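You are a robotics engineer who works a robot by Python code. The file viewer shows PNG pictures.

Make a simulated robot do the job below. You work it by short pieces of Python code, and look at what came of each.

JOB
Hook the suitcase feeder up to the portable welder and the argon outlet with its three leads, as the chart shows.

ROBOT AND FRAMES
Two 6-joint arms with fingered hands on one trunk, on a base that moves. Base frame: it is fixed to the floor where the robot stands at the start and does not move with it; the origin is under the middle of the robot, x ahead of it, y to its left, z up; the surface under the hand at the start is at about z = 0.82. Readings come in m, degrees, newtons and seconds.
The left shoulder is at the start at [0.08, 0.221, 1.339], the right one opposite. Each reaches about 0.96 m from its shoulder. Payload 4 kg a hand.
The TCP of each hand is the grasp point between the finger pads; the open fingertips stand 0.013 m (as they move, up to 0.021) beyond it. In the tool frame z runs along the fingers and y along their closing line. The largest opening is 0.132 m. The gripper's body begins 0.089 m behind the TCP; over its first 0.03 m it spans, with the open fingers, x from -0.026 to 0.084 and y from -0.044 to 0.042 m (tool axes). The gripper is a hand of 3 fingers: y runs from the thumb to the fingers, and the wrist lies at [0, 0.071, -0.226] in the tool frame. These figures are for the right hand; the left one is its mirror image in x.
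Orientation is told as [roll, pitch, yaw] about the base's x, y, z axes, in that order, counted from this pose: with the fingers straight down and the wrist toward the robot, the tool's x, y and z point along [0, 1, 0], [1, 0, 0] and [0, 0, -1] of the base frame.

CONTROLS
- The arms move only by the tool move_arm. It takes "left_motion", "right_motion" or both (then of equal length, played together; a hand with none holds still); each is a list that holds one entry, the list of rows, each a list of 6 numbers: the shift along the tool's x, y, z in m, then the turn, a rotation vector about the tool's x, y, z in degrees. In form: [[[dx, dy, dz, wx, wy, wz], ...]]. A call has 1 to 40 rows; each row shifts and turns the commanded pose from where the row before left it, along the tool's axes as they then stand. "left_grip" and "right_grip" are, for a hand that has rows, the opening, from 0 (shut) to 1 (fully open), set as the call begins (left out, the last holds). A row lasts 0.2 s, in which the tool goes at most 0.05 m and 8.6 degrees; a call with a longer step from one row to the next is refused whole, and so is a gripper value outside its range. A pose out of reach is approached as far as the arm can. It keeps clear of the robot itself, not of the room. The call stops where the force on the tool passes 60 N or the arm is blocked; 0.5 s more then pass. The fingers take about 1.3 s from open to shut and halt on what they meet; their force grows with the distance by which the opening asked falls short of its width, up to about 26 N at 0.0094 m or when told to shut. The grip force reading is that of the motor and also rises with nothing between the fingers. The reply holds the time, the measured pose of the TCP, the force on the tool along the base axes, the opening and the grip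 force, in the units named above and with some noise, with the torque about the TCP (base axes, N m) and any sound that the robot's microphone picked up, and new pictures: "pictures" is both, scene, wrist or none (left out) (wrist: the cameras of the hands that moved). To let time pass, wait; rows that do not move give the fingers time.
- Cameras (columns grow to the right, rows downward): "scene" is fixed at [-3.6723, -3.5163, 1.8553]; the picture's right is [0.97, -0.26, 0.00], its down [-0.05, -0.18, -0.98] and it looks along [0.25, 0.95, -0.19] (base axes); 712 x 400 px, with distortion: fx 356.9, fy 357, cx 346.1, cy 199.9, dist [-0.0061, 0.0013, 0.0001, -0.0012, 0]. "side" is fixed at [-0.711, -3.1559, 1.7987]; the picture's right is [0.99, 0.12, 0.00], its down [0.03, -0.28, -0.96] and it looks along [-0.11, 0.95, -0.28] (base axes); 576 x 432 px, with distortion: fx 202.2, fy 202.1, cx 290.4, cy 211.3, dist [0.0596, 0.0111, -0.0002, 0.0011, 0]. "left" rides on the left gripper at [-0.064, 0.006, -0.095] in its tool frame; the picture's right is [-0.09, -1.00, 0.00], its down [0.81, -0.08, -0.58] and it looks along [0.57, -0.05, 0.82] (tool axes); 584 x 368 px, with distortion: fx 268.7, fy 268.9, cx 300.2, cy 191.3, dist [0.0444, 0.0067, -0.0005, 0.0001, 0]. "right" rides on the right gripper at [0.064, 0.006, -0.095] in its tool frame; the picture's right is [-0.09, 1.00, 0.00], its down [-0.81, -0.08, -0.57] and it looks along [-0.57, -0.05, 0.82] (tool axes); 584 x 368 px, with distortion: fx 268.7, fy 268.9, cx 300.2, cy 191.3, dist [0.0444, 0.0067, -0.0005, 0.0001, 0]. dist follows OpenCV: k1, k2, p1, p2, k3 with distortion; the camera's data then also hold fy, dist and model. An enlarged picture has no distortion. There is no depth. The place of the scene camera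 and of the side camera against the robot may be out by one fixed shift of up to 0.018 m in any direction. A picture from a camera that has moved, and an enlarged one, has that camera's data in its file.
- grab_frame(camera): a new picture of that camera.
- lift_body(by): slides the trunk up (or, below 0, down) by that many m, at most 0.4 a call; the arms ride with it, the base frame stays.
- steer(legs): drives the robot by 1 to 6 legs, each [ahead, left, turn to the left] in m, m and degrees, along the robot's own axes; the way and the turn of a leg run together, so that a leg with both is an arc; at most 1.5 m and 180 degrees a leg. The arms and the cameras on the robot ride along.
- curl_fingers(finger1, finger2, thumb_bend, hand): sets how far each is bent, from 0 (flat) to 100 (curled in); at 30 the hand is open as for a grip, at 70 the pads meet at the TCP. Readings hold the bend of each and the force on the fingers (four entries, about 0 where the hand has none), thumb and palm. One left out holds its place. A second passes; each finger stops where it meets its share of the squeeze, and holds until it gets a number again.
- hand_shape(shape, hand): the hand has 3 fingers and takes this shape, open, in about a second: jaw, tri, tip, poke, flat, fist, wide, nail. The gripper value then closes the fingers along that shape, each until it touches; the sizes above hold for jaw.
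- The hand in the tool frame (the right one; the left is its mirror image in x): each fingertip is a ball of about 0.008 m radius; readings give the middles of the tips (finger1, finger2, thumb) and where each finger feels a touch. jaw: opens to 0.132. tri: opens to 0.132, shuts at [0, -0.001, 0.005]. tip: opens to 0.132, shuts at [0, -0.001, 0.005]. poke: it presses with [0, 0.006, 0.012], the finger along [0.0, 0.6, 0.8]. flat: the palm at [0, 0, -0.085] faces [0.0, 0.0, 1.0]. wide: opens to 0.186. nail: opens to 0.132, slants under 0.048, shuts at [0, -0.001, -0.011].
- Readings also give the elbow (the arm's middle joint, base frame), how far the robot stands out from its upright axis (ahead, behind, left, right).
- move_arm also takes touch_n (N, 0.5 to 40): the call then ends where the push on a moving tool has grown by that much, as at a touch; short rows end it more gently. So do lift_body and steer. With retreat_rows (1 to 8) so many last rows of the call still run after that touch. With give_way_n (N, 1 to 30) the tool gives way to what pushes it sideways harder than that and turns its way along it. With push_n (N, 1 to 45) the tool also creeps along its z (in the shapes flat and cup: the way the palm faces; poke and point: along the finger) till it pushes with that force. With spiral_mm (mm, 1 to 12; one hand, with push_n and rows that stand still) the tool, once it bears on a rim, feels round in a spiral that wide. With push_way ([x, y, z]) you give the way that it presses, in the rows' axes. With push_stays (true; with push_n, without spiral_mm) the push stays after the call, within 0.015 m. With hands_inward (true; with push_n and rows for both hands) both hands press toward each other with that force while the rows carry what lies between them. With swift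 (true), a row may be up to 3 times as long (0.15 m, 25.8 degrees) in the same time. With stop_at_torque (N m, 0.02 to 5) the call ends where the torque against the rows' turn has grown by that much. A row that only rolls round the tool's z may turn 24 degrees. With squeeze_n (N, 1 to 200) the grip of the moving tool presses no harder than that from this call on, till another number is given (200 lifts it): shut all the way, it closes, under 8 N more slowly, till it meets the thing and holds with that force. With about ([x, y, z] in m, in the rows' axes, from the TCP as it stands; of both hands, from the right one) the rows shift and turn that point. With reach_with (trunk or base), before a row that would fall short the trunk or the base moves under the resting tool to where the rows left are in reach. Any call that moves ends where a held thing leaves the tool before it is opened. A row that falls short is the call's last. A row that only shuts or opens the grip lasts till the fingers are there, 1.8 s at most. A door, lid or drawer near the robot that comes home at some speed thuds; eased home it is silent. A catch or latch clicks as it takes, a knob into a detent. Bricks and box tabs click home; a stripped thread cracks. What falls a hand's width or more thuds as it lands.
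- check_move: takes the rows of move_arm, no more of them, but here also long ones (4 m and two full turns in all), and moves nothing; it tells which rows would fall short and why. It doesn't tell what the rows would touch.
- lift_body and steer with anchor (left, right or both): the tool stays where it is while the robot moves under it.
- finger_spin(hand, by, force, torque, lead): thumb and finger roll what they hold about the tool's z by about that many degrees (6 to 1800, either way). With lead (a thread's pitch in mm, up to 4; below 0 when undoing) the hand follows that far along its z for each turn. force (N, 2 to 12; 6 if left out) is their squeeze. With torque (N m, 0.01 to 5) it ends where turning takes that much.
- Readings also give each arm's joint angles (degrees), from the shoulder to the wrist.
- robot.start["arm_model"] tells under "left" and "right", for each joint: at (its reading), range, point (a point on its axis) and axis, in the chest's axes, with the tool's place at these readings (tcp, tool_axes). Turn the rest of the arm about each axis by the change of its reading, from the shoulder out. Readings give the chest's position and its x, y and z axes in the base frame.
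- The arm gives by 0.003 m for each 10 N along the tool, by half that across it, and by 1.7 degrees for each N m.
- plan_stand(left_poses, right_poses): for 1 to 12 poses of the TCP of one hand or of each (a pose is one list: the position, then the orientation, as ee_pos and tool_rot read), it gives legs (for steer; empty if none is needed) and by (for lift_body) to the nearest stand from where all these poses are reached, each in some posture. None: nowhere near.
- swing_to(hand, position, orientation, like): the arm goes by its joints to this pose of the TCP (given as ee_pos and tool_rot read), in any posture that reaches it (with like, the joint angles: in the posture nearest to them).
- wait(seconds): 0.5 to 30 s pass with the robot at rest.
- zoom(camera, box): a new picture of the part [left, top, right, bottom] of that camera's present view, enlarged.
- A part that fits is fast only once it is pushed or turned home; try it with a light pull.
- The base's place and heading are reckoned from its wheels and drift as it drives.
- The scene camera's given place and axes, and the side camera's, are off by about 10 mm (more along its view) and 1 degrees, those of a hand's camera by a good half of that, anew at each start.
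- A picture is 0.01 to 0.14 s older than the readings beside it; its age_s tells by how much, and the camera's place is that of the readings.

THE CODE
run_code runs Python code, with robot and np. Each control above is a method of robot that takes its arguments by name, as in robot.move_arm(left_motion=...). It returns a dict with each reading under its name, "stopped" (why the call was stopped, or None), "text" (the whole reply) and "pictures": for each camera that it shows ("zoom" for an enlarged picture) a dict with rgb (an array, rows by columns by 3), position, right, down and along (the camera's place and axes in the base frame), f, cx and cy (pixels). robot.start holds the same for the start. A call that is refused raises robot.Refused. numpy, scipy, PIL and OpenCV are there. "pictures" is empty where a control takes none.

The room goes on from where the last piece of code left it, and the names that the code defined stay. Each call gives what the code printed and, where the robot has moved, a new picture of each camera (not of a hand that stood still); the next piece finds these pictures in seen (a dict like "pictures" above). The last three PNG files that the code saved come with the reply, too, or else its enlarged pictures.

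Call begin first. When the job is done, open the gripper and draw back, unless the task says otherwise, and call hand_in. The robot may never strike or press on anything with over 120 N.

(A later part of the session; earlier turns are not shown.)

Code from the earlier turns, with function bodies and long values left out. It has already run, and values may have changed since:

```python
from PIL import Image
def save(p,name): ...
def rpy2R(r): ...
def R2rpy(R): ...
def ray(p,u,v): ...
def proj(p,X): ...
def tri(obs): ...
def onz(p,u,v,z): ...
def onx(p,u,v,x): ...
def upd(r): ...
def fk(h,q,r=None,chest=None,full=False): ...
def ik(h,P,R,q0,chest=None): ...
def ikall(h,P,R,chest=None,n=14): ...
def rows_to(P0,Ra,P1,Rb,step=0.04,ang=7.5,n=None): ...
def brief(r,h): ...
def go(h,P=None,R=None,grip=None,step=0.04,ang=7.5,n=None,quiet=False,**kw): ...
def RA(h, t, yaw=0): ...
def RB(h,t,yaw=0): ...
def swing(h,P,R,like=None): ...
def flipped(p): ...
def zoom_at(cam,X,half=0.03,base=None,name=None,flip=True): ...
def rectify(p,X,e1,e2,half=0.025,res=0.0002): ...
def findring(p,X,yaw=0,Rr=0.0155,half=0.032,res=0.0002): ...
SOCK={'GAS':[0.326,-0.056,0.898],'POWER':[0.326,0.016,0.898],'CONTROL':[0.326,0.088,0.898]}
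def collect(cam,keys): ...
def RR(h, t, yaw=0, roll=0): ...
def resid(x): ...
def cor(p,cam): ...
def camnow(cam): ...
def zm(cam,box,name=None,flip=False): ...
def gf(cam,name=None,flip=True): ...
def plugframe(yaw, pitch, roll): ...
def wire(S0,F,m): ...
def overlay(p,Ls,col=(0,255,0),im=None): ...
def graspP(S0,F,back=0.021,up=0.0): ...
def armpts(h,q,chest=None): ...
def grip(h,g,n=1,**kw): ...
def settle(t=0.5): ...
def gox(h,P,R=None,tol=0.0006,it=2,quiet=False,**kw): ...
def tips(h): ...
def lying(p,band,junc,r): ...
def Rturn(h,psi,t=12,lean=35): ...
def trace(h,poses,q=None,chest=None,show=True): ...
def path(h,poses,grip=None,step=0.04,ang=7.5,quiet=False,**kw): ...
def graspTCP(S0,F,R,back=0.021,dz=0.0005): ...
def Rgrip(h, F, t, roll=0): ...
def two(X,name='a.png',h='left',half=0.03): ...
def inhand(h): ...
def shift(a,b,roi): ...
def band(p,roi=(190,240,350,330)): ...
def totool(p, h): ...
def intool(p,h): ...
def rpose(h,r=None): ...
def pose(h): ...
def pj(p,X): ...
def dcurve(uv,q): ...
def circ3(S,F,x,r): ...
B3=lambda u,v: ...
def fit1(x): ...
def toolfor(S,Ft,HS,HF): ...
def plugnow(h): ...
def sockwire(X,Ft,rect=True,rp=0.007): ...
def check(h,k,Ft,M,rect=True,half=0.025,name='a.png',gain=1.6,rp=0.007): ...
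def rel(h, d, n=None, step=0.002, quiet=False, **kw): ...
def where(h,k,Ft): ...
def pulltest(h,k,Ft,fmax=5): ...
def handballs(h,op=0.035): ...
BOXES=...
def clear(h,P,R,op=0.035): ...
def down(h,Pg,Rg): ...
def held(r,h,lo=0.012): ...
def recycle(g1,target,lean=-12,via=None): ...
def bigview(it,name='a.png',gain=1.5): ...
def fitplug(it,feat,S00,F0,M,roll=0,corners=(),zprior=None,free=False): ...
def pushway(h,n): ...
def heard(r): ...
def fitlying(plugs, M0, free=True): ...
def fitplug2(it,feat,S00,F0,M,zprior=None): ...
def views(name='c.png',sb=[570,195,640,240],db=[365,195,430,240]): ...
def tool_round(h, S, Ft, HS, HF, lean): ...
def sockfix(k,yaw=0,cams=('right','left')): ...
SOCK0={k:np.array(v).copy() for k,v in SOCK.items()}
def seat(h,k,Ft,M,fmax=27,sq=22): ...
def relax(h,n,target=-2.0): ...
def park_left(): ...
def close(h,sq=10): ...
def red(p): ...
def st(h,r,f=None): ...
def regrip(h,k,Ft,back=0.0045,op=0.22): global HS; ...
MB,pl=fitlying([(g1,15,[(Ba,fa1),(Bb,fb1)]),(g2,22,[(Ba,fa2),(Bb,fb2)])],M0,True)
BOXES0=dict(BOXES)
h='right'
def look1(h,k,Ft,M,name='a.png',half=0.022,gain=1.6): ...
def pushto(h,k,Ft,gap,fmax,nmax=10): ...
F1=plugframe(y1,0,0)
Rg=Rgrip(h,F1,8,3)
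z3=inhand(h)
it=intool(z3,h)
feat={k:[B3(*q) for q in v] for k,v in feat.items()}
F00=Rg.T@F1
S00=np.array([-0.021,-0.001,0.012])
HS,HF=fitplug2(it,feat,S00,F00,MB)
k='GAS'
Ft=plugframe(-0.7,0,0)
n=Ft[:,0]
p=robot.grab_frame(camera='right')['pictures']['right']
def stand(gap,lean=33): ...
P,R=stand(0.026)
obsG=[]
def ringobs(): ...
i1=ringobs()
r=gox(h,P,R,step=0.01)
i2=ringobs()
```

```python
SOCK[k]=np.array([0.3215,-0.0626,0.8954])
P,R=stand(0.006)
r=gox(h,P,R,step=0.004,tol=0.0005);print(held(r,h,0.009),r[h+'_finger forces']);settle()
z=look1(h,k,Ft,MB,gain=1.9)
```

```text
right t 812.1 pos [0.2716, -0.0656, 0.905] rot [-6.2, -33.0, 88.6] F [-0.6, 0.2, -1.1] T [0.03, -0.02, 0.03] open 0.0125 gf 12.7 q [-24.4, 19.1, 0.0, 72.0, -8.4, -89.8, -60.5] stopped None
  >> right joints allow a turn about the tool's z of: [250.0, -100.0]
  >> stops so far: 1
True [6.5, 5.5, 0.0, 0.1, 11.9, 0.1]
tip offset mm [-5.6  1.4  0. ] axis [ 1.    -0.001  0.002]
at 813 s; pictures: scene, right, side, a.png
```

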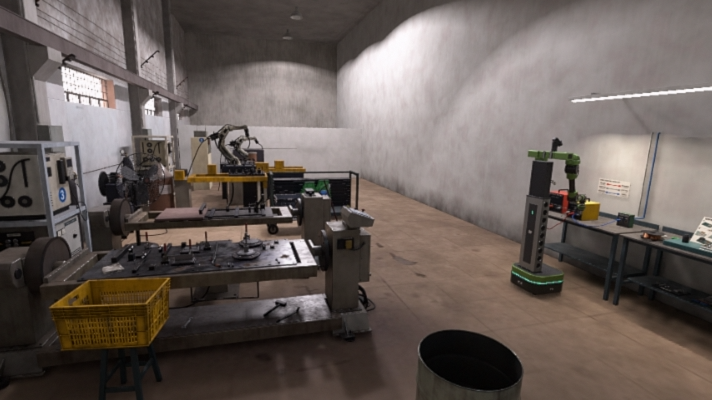

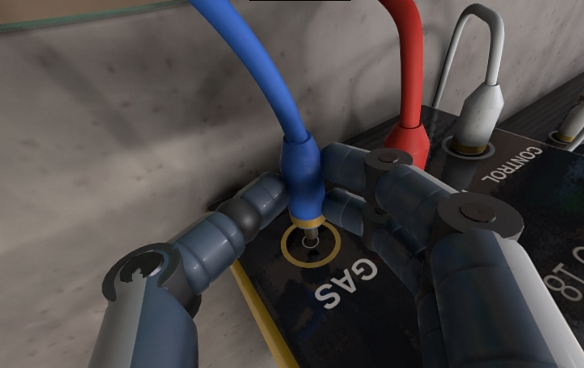

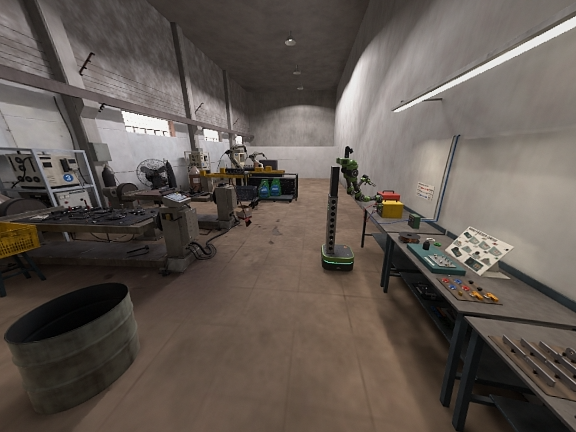

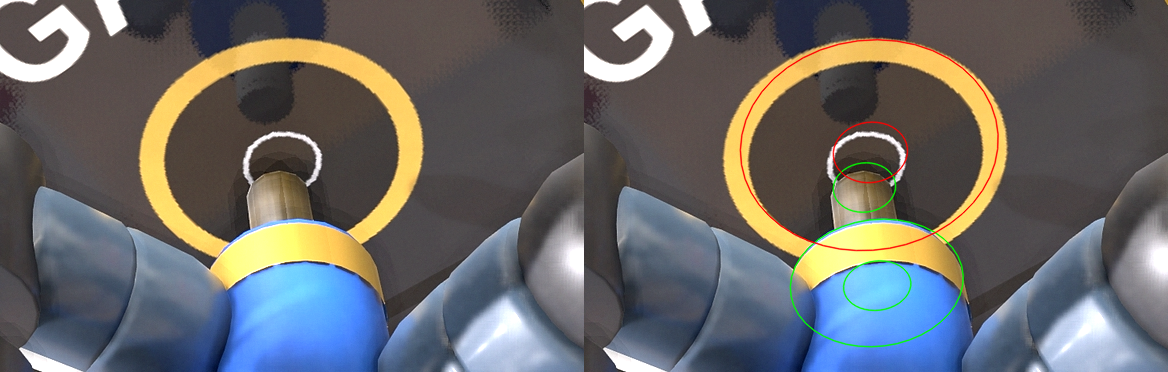

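```python
r=rel(h,[0.003,-0.0004,-0.0014],step=0.001,quiet=True);r=settle();print(r[h+'_contact_force'])
z=look1(h,k,Ft,MB,gain=1.9)
```

```text
[-0.6, 0.2, 0.2]
tip offset mm [-1.6  0.2 -0.1] axis [ 1.    -0.002  0.001]
at 814 s; pictures: scene, right, side, a.png
```

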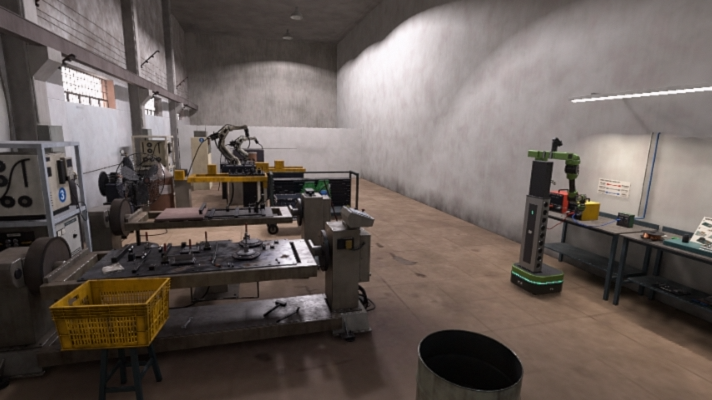

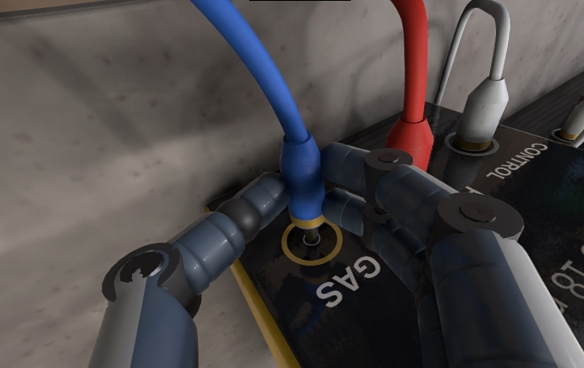

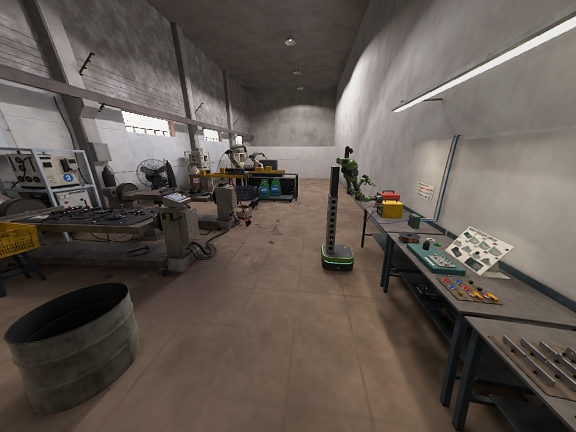

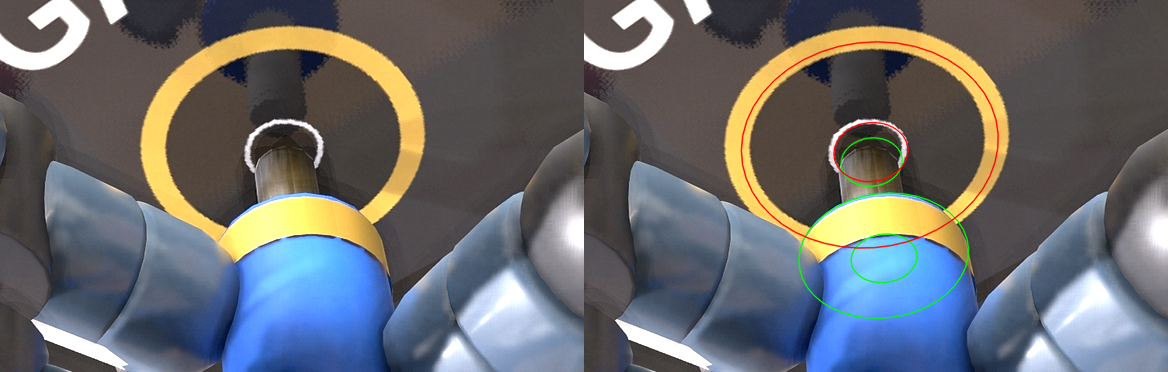

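```python
r=rel(h,[0.001,0.0001,-0.0007],step=0.001,quiet=True)
r=rel(h,0.008*n,step=0.001,touch_n=2.5);r=settle();print(r[h+'_contact_force'],r[h+'_finger forces'])
z=look1(h,k,Ft,MB,gain=1.9)
```

```text
right t 817.1 pos [0.2845, -0.0666, 0.9052] rot [-6.1, -33.0, 88.5] F [-1.3, -0.4, -0.9] T [0.0, 0.01, -0.01] open 0.0133 gf 13.3 q [-23.9, 21.1, 0.0, 69.0, -8.4, -88.9, -61.0] stopped stopped in row 8 (right hand): the force on the tool changed by as much as was asked; the commanded pose now lies on the row's line, as far along as the tool got
  >> right joints allow a turn about the tool's z of: [250.0, -100.0]
  >> stops so far: 1
  >> stopped in row 8 (right hand): the force on the tool changed by as much as was asked; the commanded pose now lies on the row's line, as far along as the tool got
[0.4, 0.0, -2.0] [6.7, 4.9, 0.1, 0.1, 12.3, 0.0]
tip offset mm [ 6.7 -0.  -0.6] axis [ 1.    -0.002 -0.001]
at 818 s; pictures: scene, right, side, a.png
```

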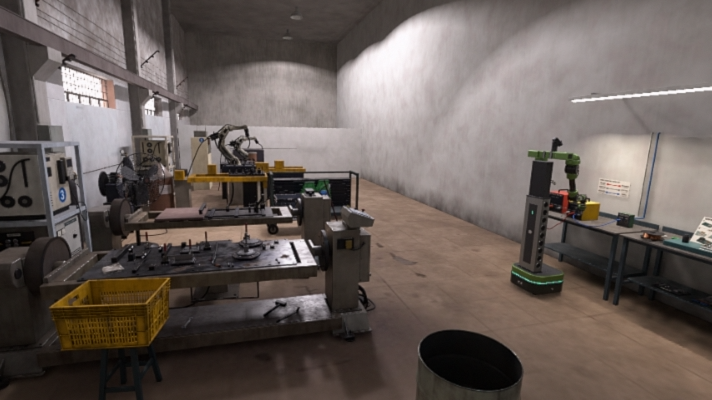

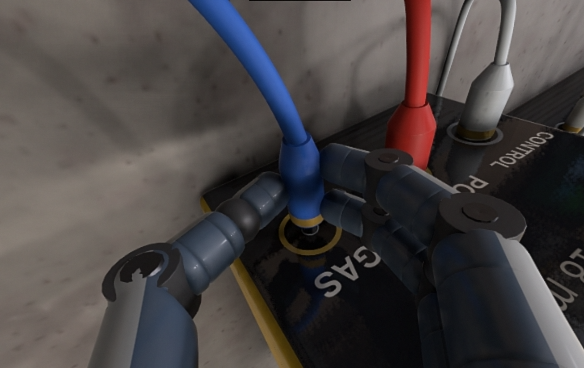

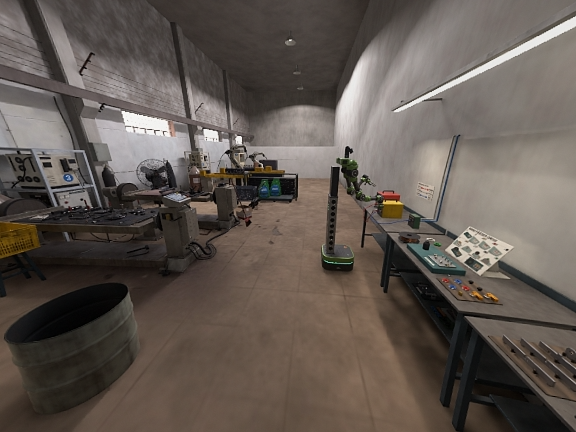

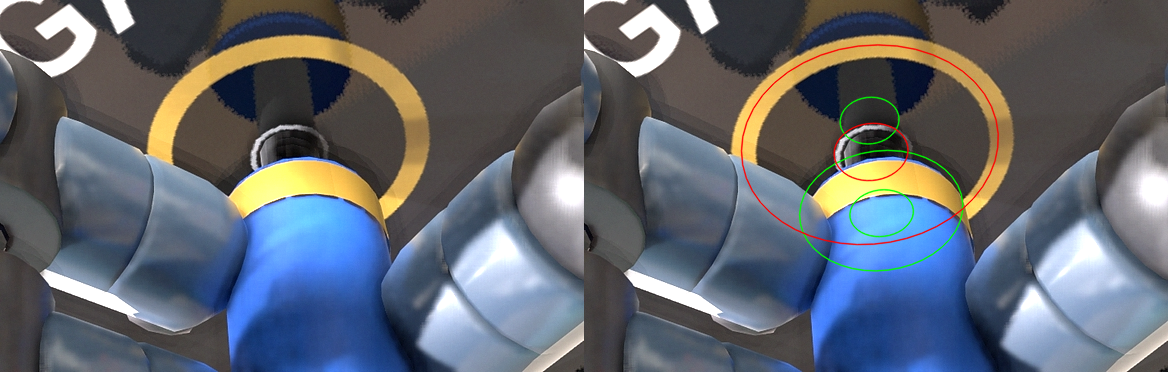

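```python
r=grip(h,0.0,n=2,squeeze_n=16);print(r[h+'_opening'],r[h+'_finger forces'],r[h+'_contact_force'])
r=pushto(h,k,Ft,0.004,10.5)
z=look1(h,k,Ft,MB,half=0.03,gain=1.9)
```

```text
0.013 [7.0, 6.4, 0.0, 0.0, 13.9, 0.0] [-0.7, -0.2, -1.2]
[-2.5 -0.4 -0.3] [0.0, -0.01, -0.01] 0.013 [7.2, 6.8, 0.0, 0.0, 13.9, 0.0] [] None shoulder offset mm [-10.3  -0.1  -0.6]
[-6.4 -1.1 -0.3] [0.02, 0.03, 0.01] 0.013 [7.2, 7.2, 0.0, 0.0, 14.1, 0.0] [] None shoulder offset mm [-10.   -0.6  -0.1]
[-6.4 -0.5  0.1] [0.05, 0.01, 0.03] 0.0131 [7.0, 7.9, 0.0, 0.0, 14.3, 0.1] [] None shoulder offset mm [-8.5  1.  -0.9]
[-6.5  0.   0.2] [-0.03, -0.01, 0.06] 0.0131 [6.9, 8.2, 0.0, 0.1, 13.7, 0.1] [] None shoulder offset mm [-4.3  0.9 -1. ]
[-7.2  0.9  0.5] [0.01, -0.06, 0.0] 0.0129 [7.1, 8.5, 0.0, 0.0, 13.2, 0.0] [] None shoulder offset mm [-3.4 -0.3 -2.7]
tip offset mm [13.6 -0.3 -2.7] axis [ 1.     0.001 -0.003]
at 822 s; pictures: scene, right, side, a.png
```

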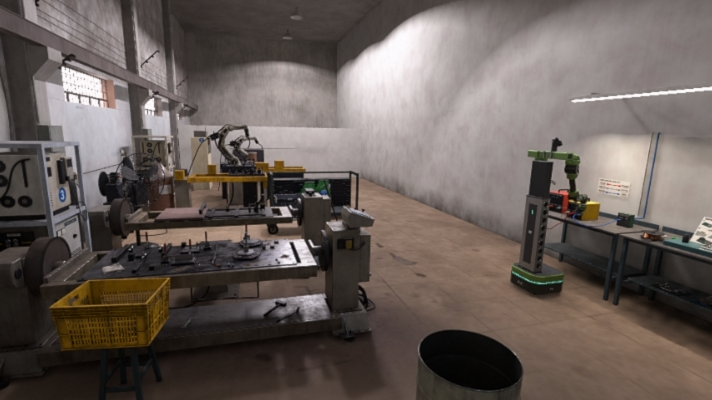

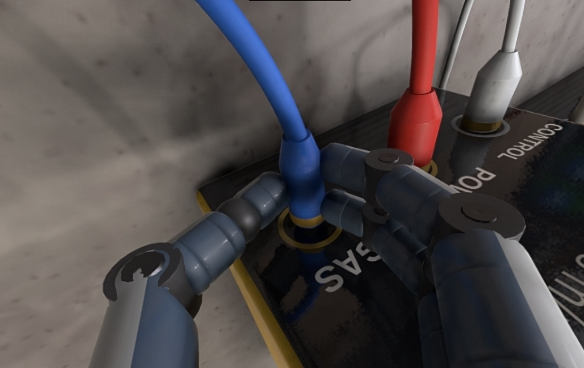

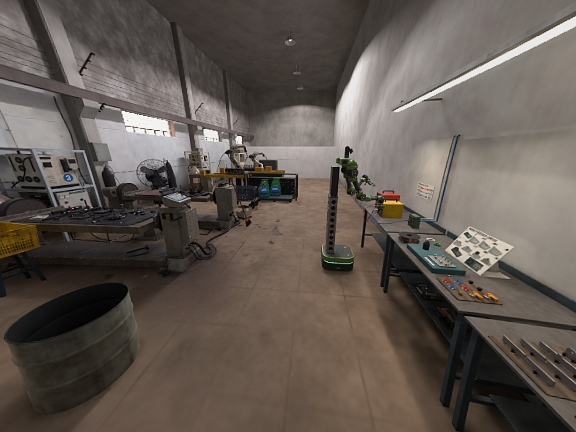

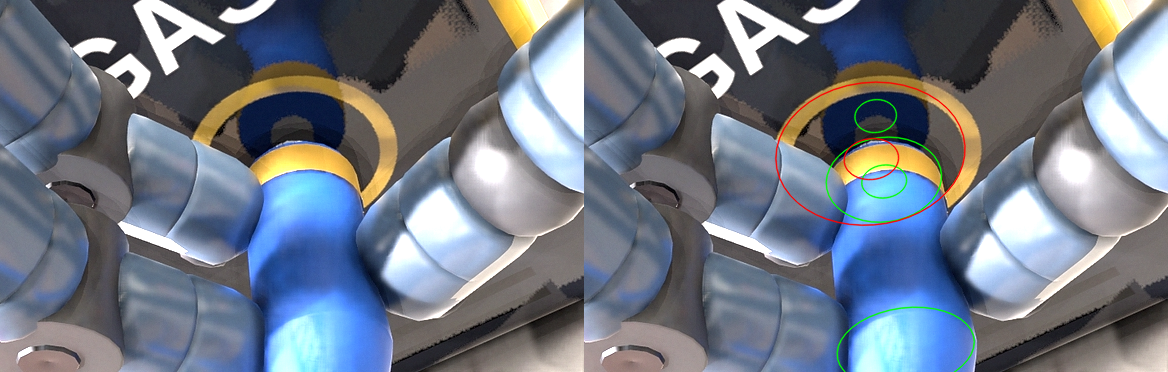

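```python
r=pushto(h,k,Ft,-0.001,9.5,nmax=2)
relax(h,n);r=settle()
z=look1(h,k,Ft,MB,'c.png',half=0.03,gain=1.9)
Ps=np.mean([ (settle() and plugnow(h)[0]) for _ in range(3)],0);print(Ps-SOCK[k])
r=grip(h,0.22);settle();z=look1(h,k,Ft,MB,'b.png',half=0.03,gain=1.9)
```

```text
[-9.6  2.3  0.8] [0.04, 0.0, 0.04] 0.0129 [7.4, 8.7, 0.0, 0.1, 12.9, 0.1] [] None shoulder offset mm [-3.3 -0.5 -2.8]
relaxed [-0.9, 2.4, -3.1] [7.8, 7.3, 0.0, 0.0, 13.3, 0.1]
tip offset mm [13.5 -0.4 -2.2] axis [ 1.    -0.002 -0.   ]
[-0.0035 -0.0004 -0.0022]
tip offset mm [15.1 -0.9  0.6] axis [ 1.    -0.002 -0.   ]
at 830 s; pictures: scene, right, side, c.png, b.png
```

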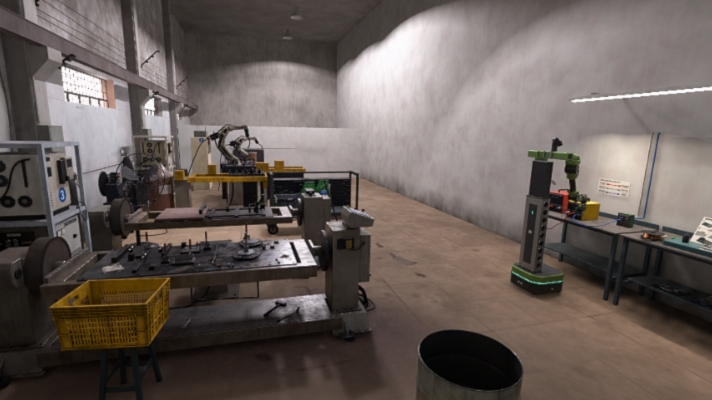

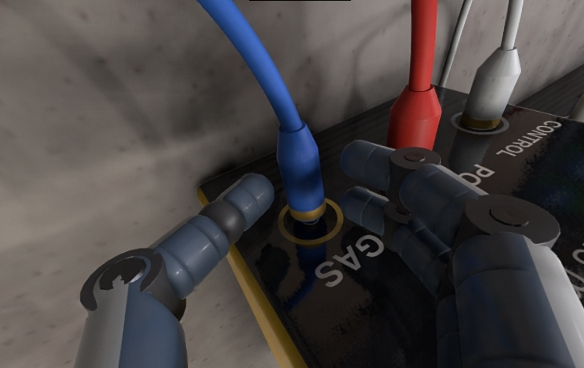

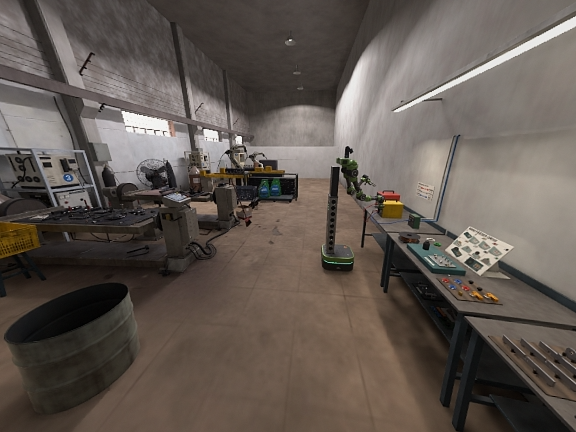

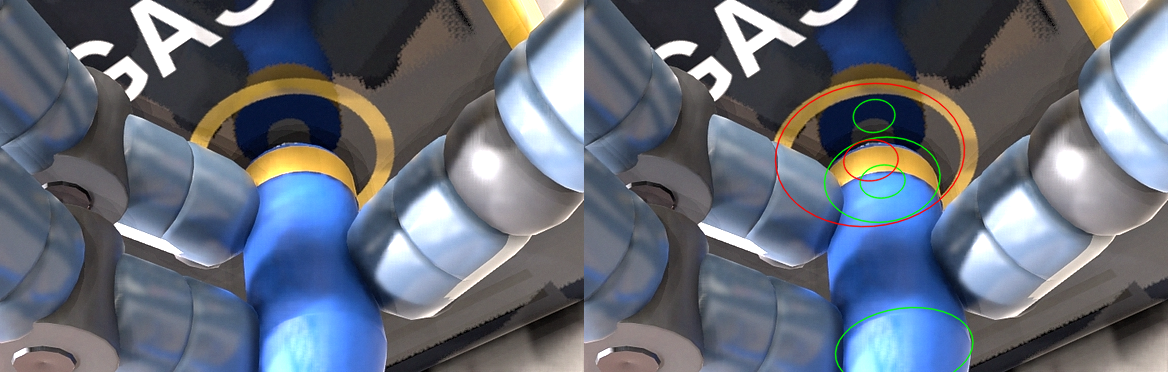

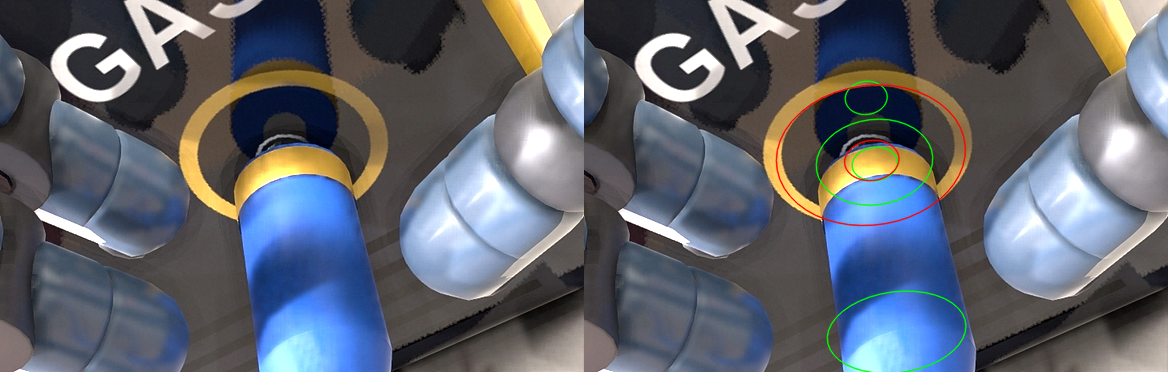

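```python
SOCK[k]=np.array([0.3232,-0.0624,0.8953]);Sreal=SOCK[k]-0.0065*n+[0,0,-0.0003]
Rn=Rgrip(h,Ft,12,33);Pn=graspTCP(Sreal,Ft,Rn,back=0.0235,dz=-0.0005)
print(Pn,pose(h)[0],clear(h,Pn+0.0055*n,Rn,0.016))
r=gox(h,Pn,Rn,step=0.002,ang=2,tol=0.001,it=1);settle()
P,R=pose(h);HS=R.T@(Sreal-P);HF=R.T@Ft;print(HS)
z=look1(h,k,Ft,MB,'a.png',half=0.035)
```

```text
[ 0.2922 -0.0646  0.8984] [ 0.2938 -0.0671  0.9058] [(-0.0052, 1, 'feeder'), (-0.0048, 0, 'feeder'), (-0.0011, 2, 'feeder')]
right t 832.3 pos [0.2909, -0.0641, 0.898] rot [-12.1, -32.9, 89.5] F [0.1, -0.1, -0.3] T [0.0, 0.01, -0.01] open 0.0291 gf 0.1 q [-25.1, 19.1, 0.0, 70.2, -11.0, -84.1, -56.6] stopped None
  >> right joints allow a turn about the tool's z of: [240.0, -90.0]
  >> stops so far: 1
[-0.0232  0.0003  0.0089]
tip offset mm [10.5  0.  -0.3] axis [1. 0. 0.]
at 833 s; pictures: scene, right, side, a.png
```

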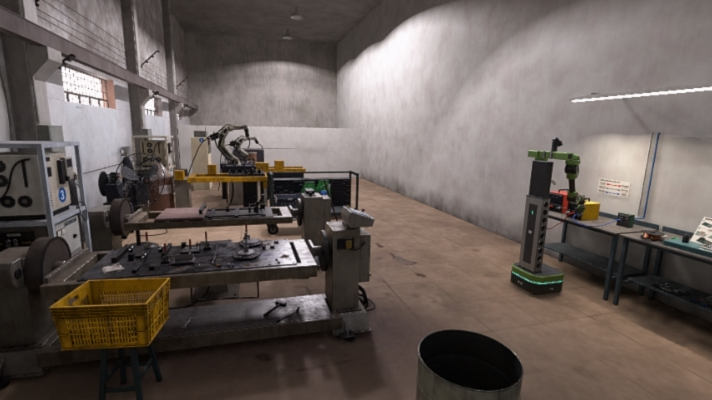

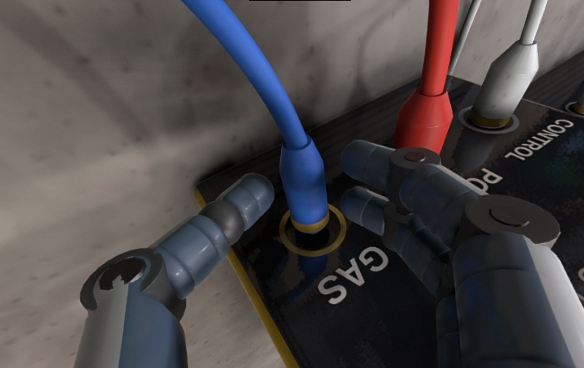

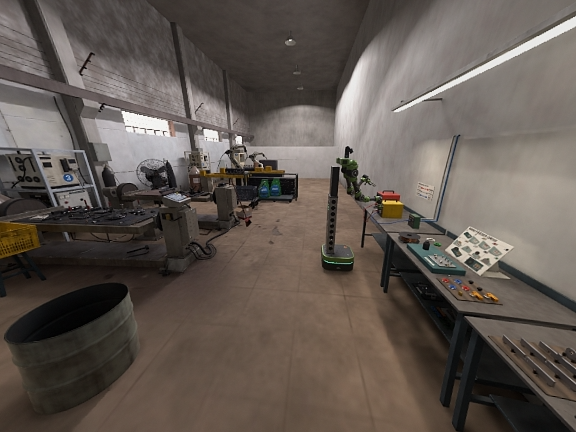

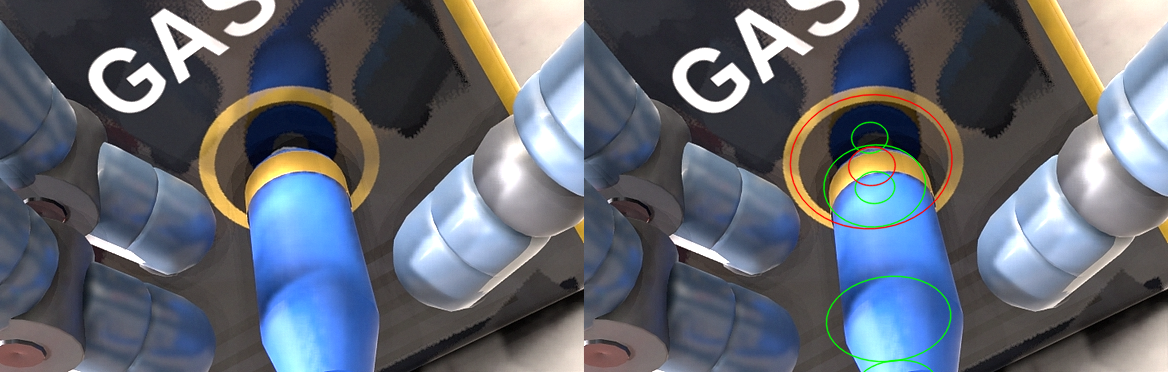

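```python
for kk in ('feeder','fh'): BOXES[kk]=tuple(list(np.array(b)+[-0.001,-0.002,0]) for b in BOXES0[kk])
r=rel(h,[0,-0.0004,-0.0004],step=0.001,quiet=True)
r=grip(h,0.0,n=6,squeeze_n=22);print(r[h+'_opening'],r[h+'_finger forces'],r[h+'_contact_force'])
P,R=pose(h);HS=R.T@(Sreal-P);print(HS)
r=pushto(h,k,Ft,-0.002,19)
z=look1(h,k,Ft,MB,'a.png',half=0.035)
```

```text
0.0153 [10.2, 9.9, 0.1, 0.0, 21.3, 0.1] [0.2, 0.2, 0.0]
[-0.023   0.0004  0.0087]
[-2.9  0.9  0.6] [-0.01, -0.01, 0.05] 0.0153 [10.3, 10.8, 0.0, 0.1, 20.9, 0.0] [] None shoulder offset mm [-6.2  0.8 -1. ]
[-4.4  1.4  0.1] [0.03, 0.02, 0.03] 0.0153 [10.5, 10.4, 0.0, 0.1, 20.8, 0.1] [] None shoulder offset mm [-6.1  0.8 -0.6]
[-9.5  1.   0.5] [0.04, 0.01, -0.01] 0.0153 [10.7, 10.2, 0.0, 0.0, 20.8, 0.0] [] None shoulder offset mm [-6.2 -1.  -0.7]
[-11.4   0.5   0.3] [0.03, 0.02, 0.02] 0.0154 [10.9, 11.0, 0.0, 0.0, 20.5, 0.1] [] None shoulder offset mm [-5.6  0.4 -0.8]
[-16.6   2.2   0.6] [0.02, 0.05, 0.06] 0.0154 [11.0, 11.4, 0.0, 0.1, 20.0, 0.1] [] None shoulder offset mm [-4.   1.6 -1.4]
[-17.1   2.8   1.3] [-0.01, 0.03, 0.07] 0.0154 [11.1, 11.9, 0.1, 0.0, 19.9, 0.0] [] None shoulder offset mm [-3.8  1.6 -1.5]
[-14.5   1.2   0.6] [0.0, 0.06, 0.02] 0.0154 [11.0, 11.4, 0.0, 0.0, 20.3, 0.1] ['heard: snap'] None shoulder offset mm [ 0.6  1.2 -0.5]
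tip offset mm [17.6  1.2 -0.6] axis [ 1.     0.001 -0.006]
at 840 s; pictures: scene, right, side, a.png
```

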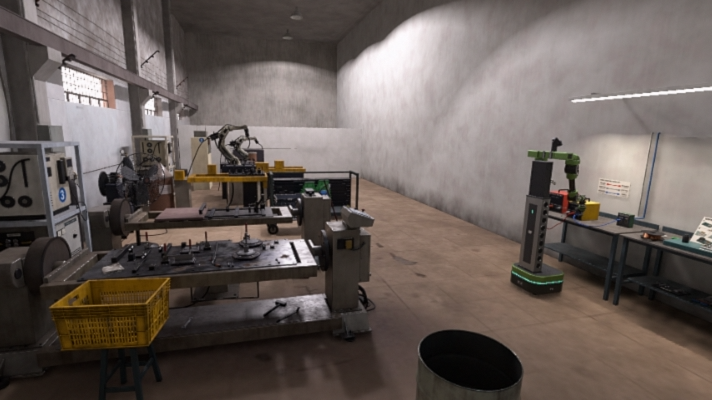

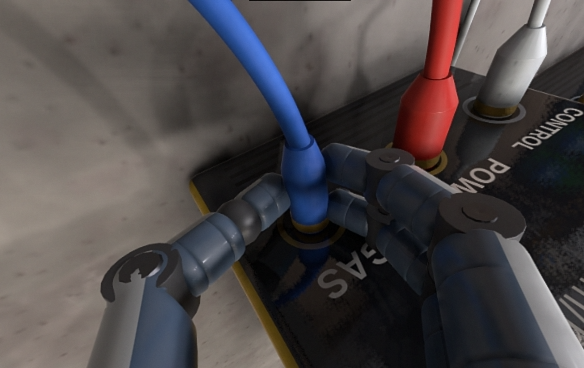

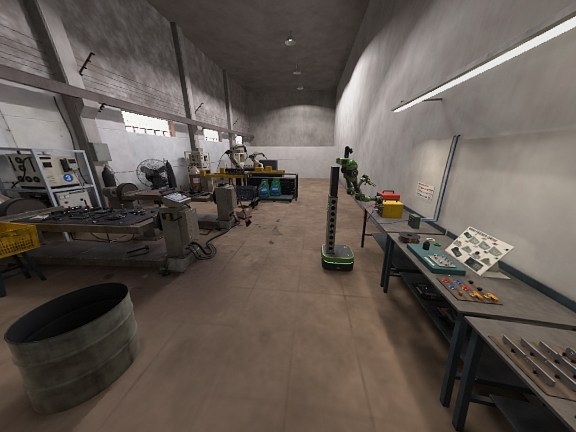

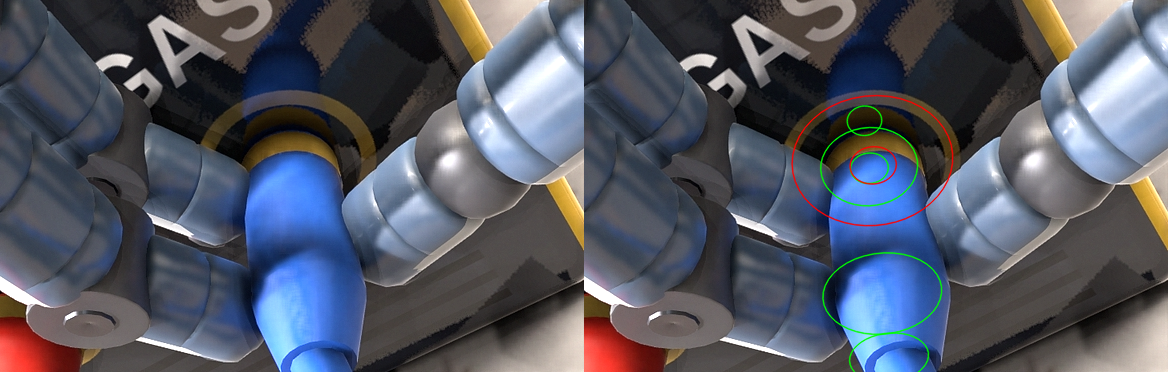

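```python
r=pushto(h,k,Ft,-0.004,17,nmax=2)
z=look1(h,k,Ft,MB,'b.png',half=0.025,gain=2.4)
r=pulltest(h,k,Ft,fmax=7.5)
z=look1(h,k,Ft,MB,'a.png',half=0.025,gain=2.4)
```

```text
[-16.7   2.8   0.6] [0.01, 0.0, 0.01] 0.0154 [11.2, 11.6, 0.0, 0.0, 20.1, 0.1] [] None shoulder offset mm [ 0.8  1.1 -0.5]
[-21.    3.8   1.7] [0.02, 0.06, 0.0] 0.0154 [11.8, 12.1, 0.0, 0.1, 19.5, 0.0] [] None shoulder offset mm [ 1.5  1.6 -1.2]
tip offset mm [18.5  1.6 -1.3] axis [ 1.     0.003 -0.01 ]
-21.3 shoulder offset mm [ 0.8  0.3 -1.2]
-13.9 shoulder offset mm [ 1.2  1.5 -0.5]
-8.2 shoulder offset mm [ 1.6  0.9 -0.6]
-3.5 shoulder offset mm [1.1 0.1 0.7]
1.8 shoulder offset mm [1.  0.  0.7]
4.0 shoulder offset mm [0.2 1.2 1. ]
pull [9.3, 1.1, 0.4]
tip offset mm [17.   1.1  1.2] axis [ 1.    -0.007  0.007]
at 851 s; pictures: scene, side, b.png, a.png
```

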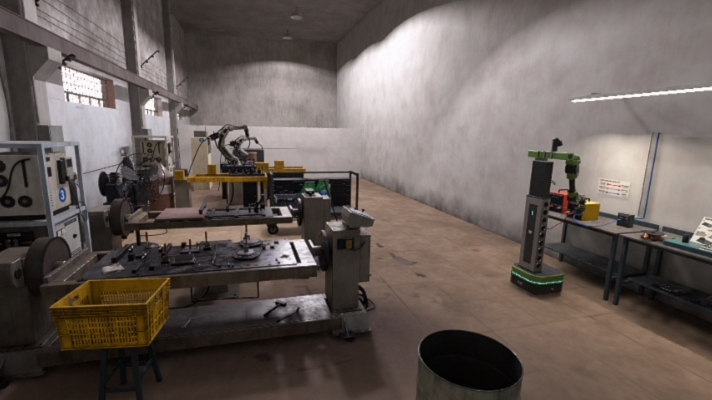

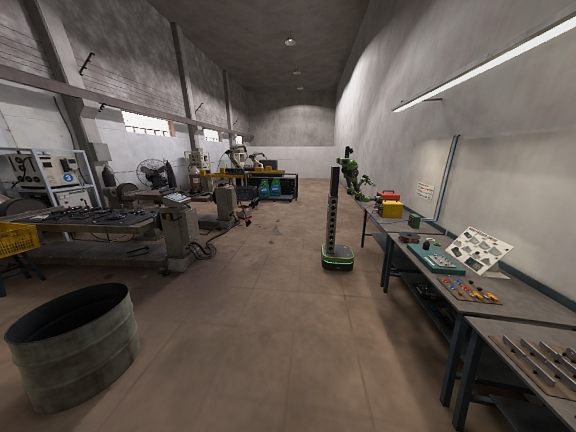

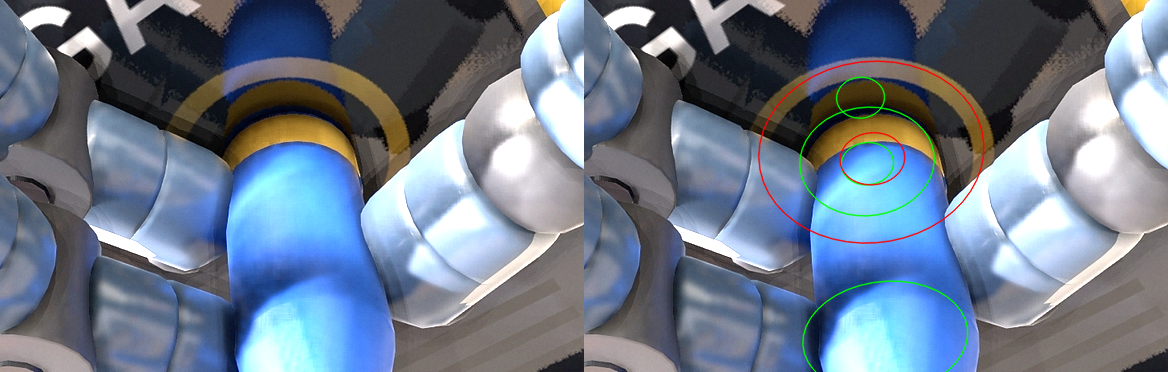

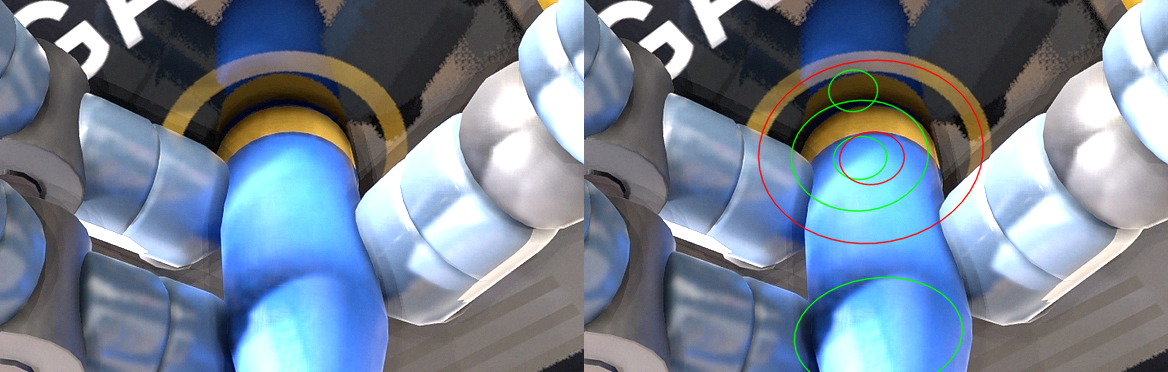

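```python
r=rel(h,0.0035*n,step=0.001,quiet=True);print(settle()[h+'_contact_force'])
r=grip(h,0.25);P,R=pose(h)
r=rel(h,-0.06*R[:,2]-0.012*n,step=0.008)
P2=np.array([0.26,-0.25,0.955]);R2=RR(h,30,70)
print(clear(h,P2,R2,0.12),trace(h,[(P2,R2)]))
r=go(h,[0.245,-0.20,0.98],RR(h,25,20),step=0.015,quiet=True,grip=0.9)
r=go(h,P2,R2,step=0.015)
gf(h,'b.png')
z=zoom_at(h,[0.315,0.0,0.896],half=0.06,name='a.png')
views('c.png',[540,170,660,245],[345,195,425,250])
```

```text
[2.2, 1.7, -0.4]
right t 855.8 pos [0.2728, -0.0956, 0.9478] rot [-12.4, -33.1, 89.4] F [-1.1, 0.6, -0.3] T [0.01, 0.01, 0.01] open 0.0328 gf 0.0 q [-22.5, 13.7, 0.0, 86.2, -10.7, -93.8, -60.7] stopped None
  >> right joints allow a turn about the tool's z of: [250.0, -100.0]
  >> stops so far: 1
[ 0.26  -0.25   0.955] [  -1.   -2.  102.   10.  -52. -151.] 0.0 el [-0.19 -0.34  1.13] wr [ 0.155 -0.332  1.15 ]
[(0.1568, 0, 'feeder'), (0.1589, 8, 'feeder'), (0.1684, 1, 'feeder')] 2.748982767952732e-09
right t 860.0 pos [0.2598, -0.2513, 0.9548] rot [-29.9, -0.2, 160.3] F [-0.5, -0.1, 0.0] T [0.01, 0.0, 0.03] open 0.1177 gf 0.2 q [-0.5, -2.4, 0.0, 102.2, 10.0, -52.5, -151.3] stopped None
  >> right joints allow a turn about the tool's z of: [100.0, -10.0]
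  >> stops so far: 1
at 860 s; pictures: scene, right, side, b.png, a.png, c.png
```

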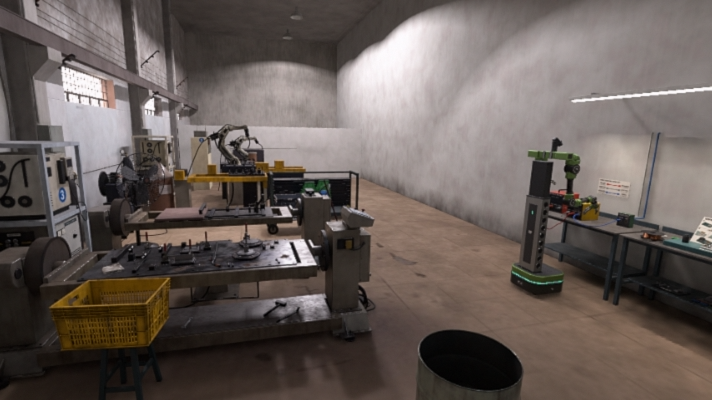

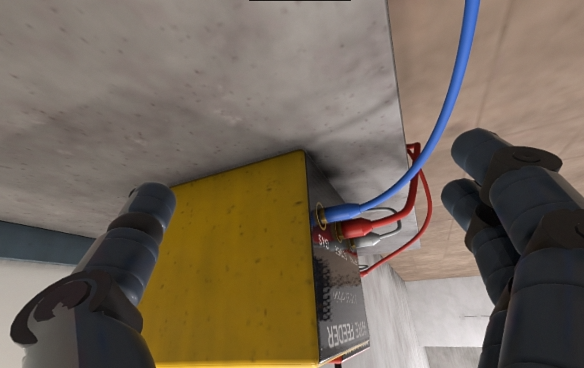

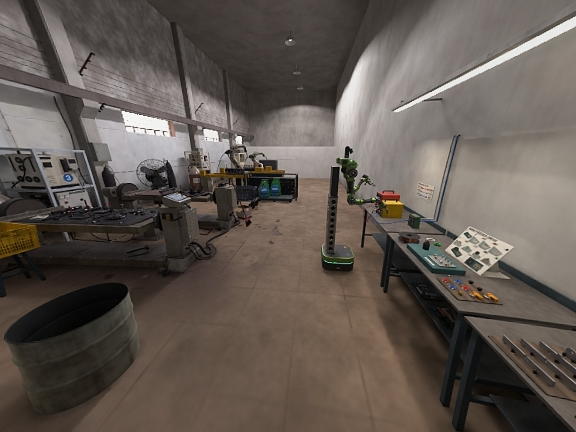

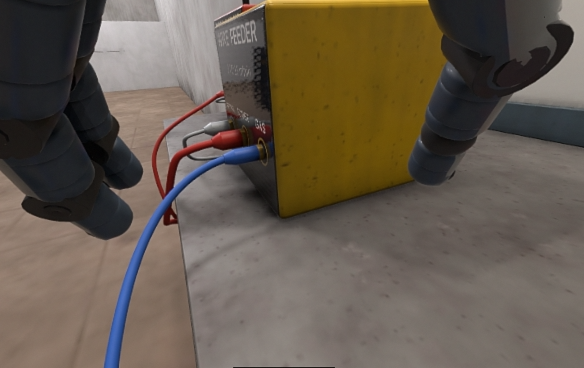

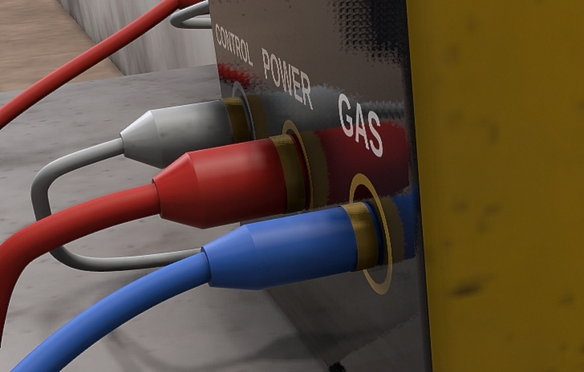

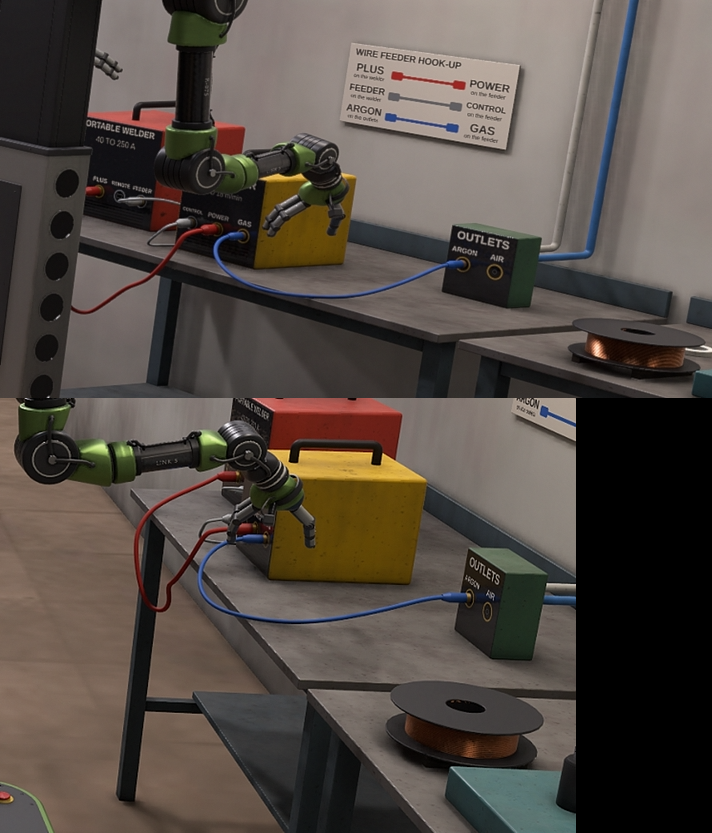

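```python
zs=[zoom_at(h,SOCK0[kk]+[-0.008,-0.002,0],half=0.028) for kk in ('GAS','POWER','CONTROL')]
print(pose('left'))
PL=np.array([0.27,0.37,1.06]);RL=RR('left',25,0)
print(clear('left',PL,RL,0.12),trace('left',[(PL,RL)]))
P3=np.array([0.36,-0.27,0.99]);R3=RR(h,30,-25)
print(clear(h,P3,R3,0.12),trace(h,[(P3,R3)]))
Image.fromarray(np.vstack([np.clip(z['rgb']*1.6,0,255).astype(np.uint8) for z in zs])).save('a.png')
```

```text
(array([0.2895, 0.4113, 1.2291]), array([[ 0.6015,  0.2227,  0.7672],
       [ 0.1756, -0.9737,  0.145 ],
       [ 0.7794,  0.0475, -0.6248]]))
[0.27 0.37 1.06] [  27.   11.  105.  -26.  -78. -111.] 0.0 el [-0.11  0.15  1.15] wr [0.175 0.299 1.264]
[(0.1255, 4, 'welder'), (0.128, 5, 'welder'), (0.1368, 8, 'welder')] 3.69057107777266e-14
[ 0.36 -0.27  0.99] [ -20.   24.   73.  -49. -105.  -44.] 0.0 el [-0.04 -0.27  1.18] wr [ 0.288 -0.158  1.185]
[(0.0479, 6, 'feeder'), (0.0566, 2, 'feeder'), (0.0705, 5, 'feeder')] 1.7317192261617304e-15
at 860 s; pictures: a.png
```

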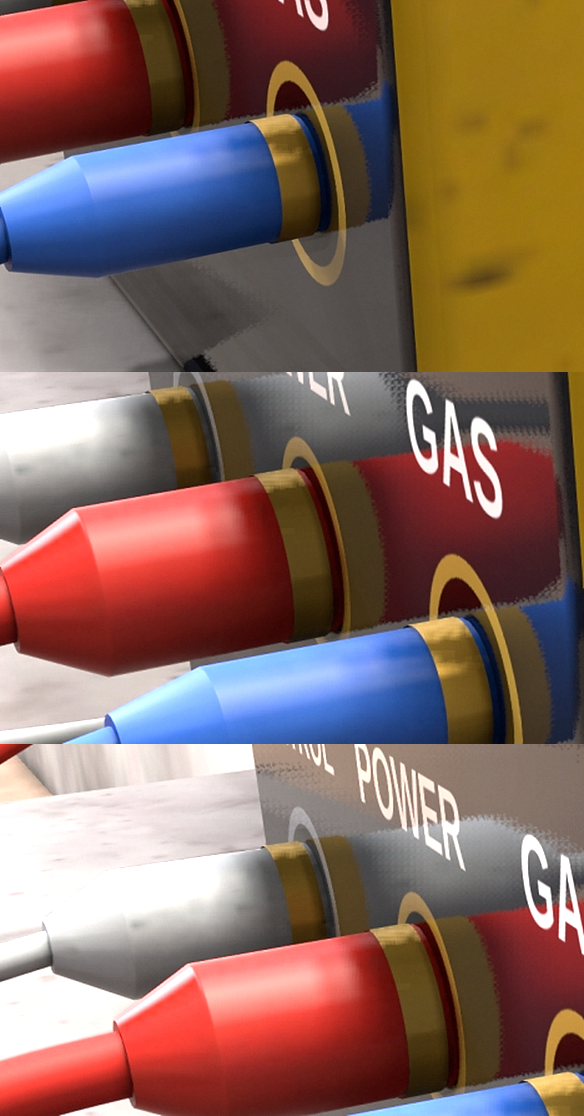

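```python
r=go('left',[0.27,0.39,1.07],RL,step=0.025)
gf('left','a.png')
zl=[zoom_at('left',SOCK0[kk]+[-0.008,-0.002,0],half=0.04) for kk in ('PLUS','FEEDER')]
r=go(h,[0.29,-0.28,1.0],RR(h,30,10),step=0.02,quiet=True)
r=go(h,[0.35,-0.30,0.99],R3,step=0.02)
za=zoom_at(h,SOCK0['ARGON']+[-0.012,-0.003,0],half=0.05)
Image.fromarray(np.vstack([np.clip(z['rgb']*1.4,0,255).astype(np.uint8) for z in zl+[za] if z is not None])).save('b.png')
```

```text
left t 861.9 pos [0.2699, 0.3921, 1.0689] rot [25.2, 0.1, -90.0] F [0.2, 0.4, -0.7] T [-0.03, -0.02, -0.04] open 0.1315 gf 0.0 q [29.3, 12.8, 0.0, 104.8, -24.2, -77.8, -113.6] stopped None
  >> left joints allow a turn about the tool's z of: [50.0, -60.0]
  >> stops so far: 1
right t 866.0 pos [0.3502, -0.3001, 0.9895] rot [-29.8, 0.1, 64.9] F [-0.2, 0.3, -0.4] T [-0.01, 0.02, 0.01] open 0.1177 gf 0.1 q [-16.9, 20.1, 0.0, 79.2, -49.2, -104.5, -47.7] stopped None
  >> right joints allow a turn about the tool's z of: [30.0, -120.0]
  >> stops so far: 1
at 866 s; pictures: scene, right, left, side, a.png, b.png
```

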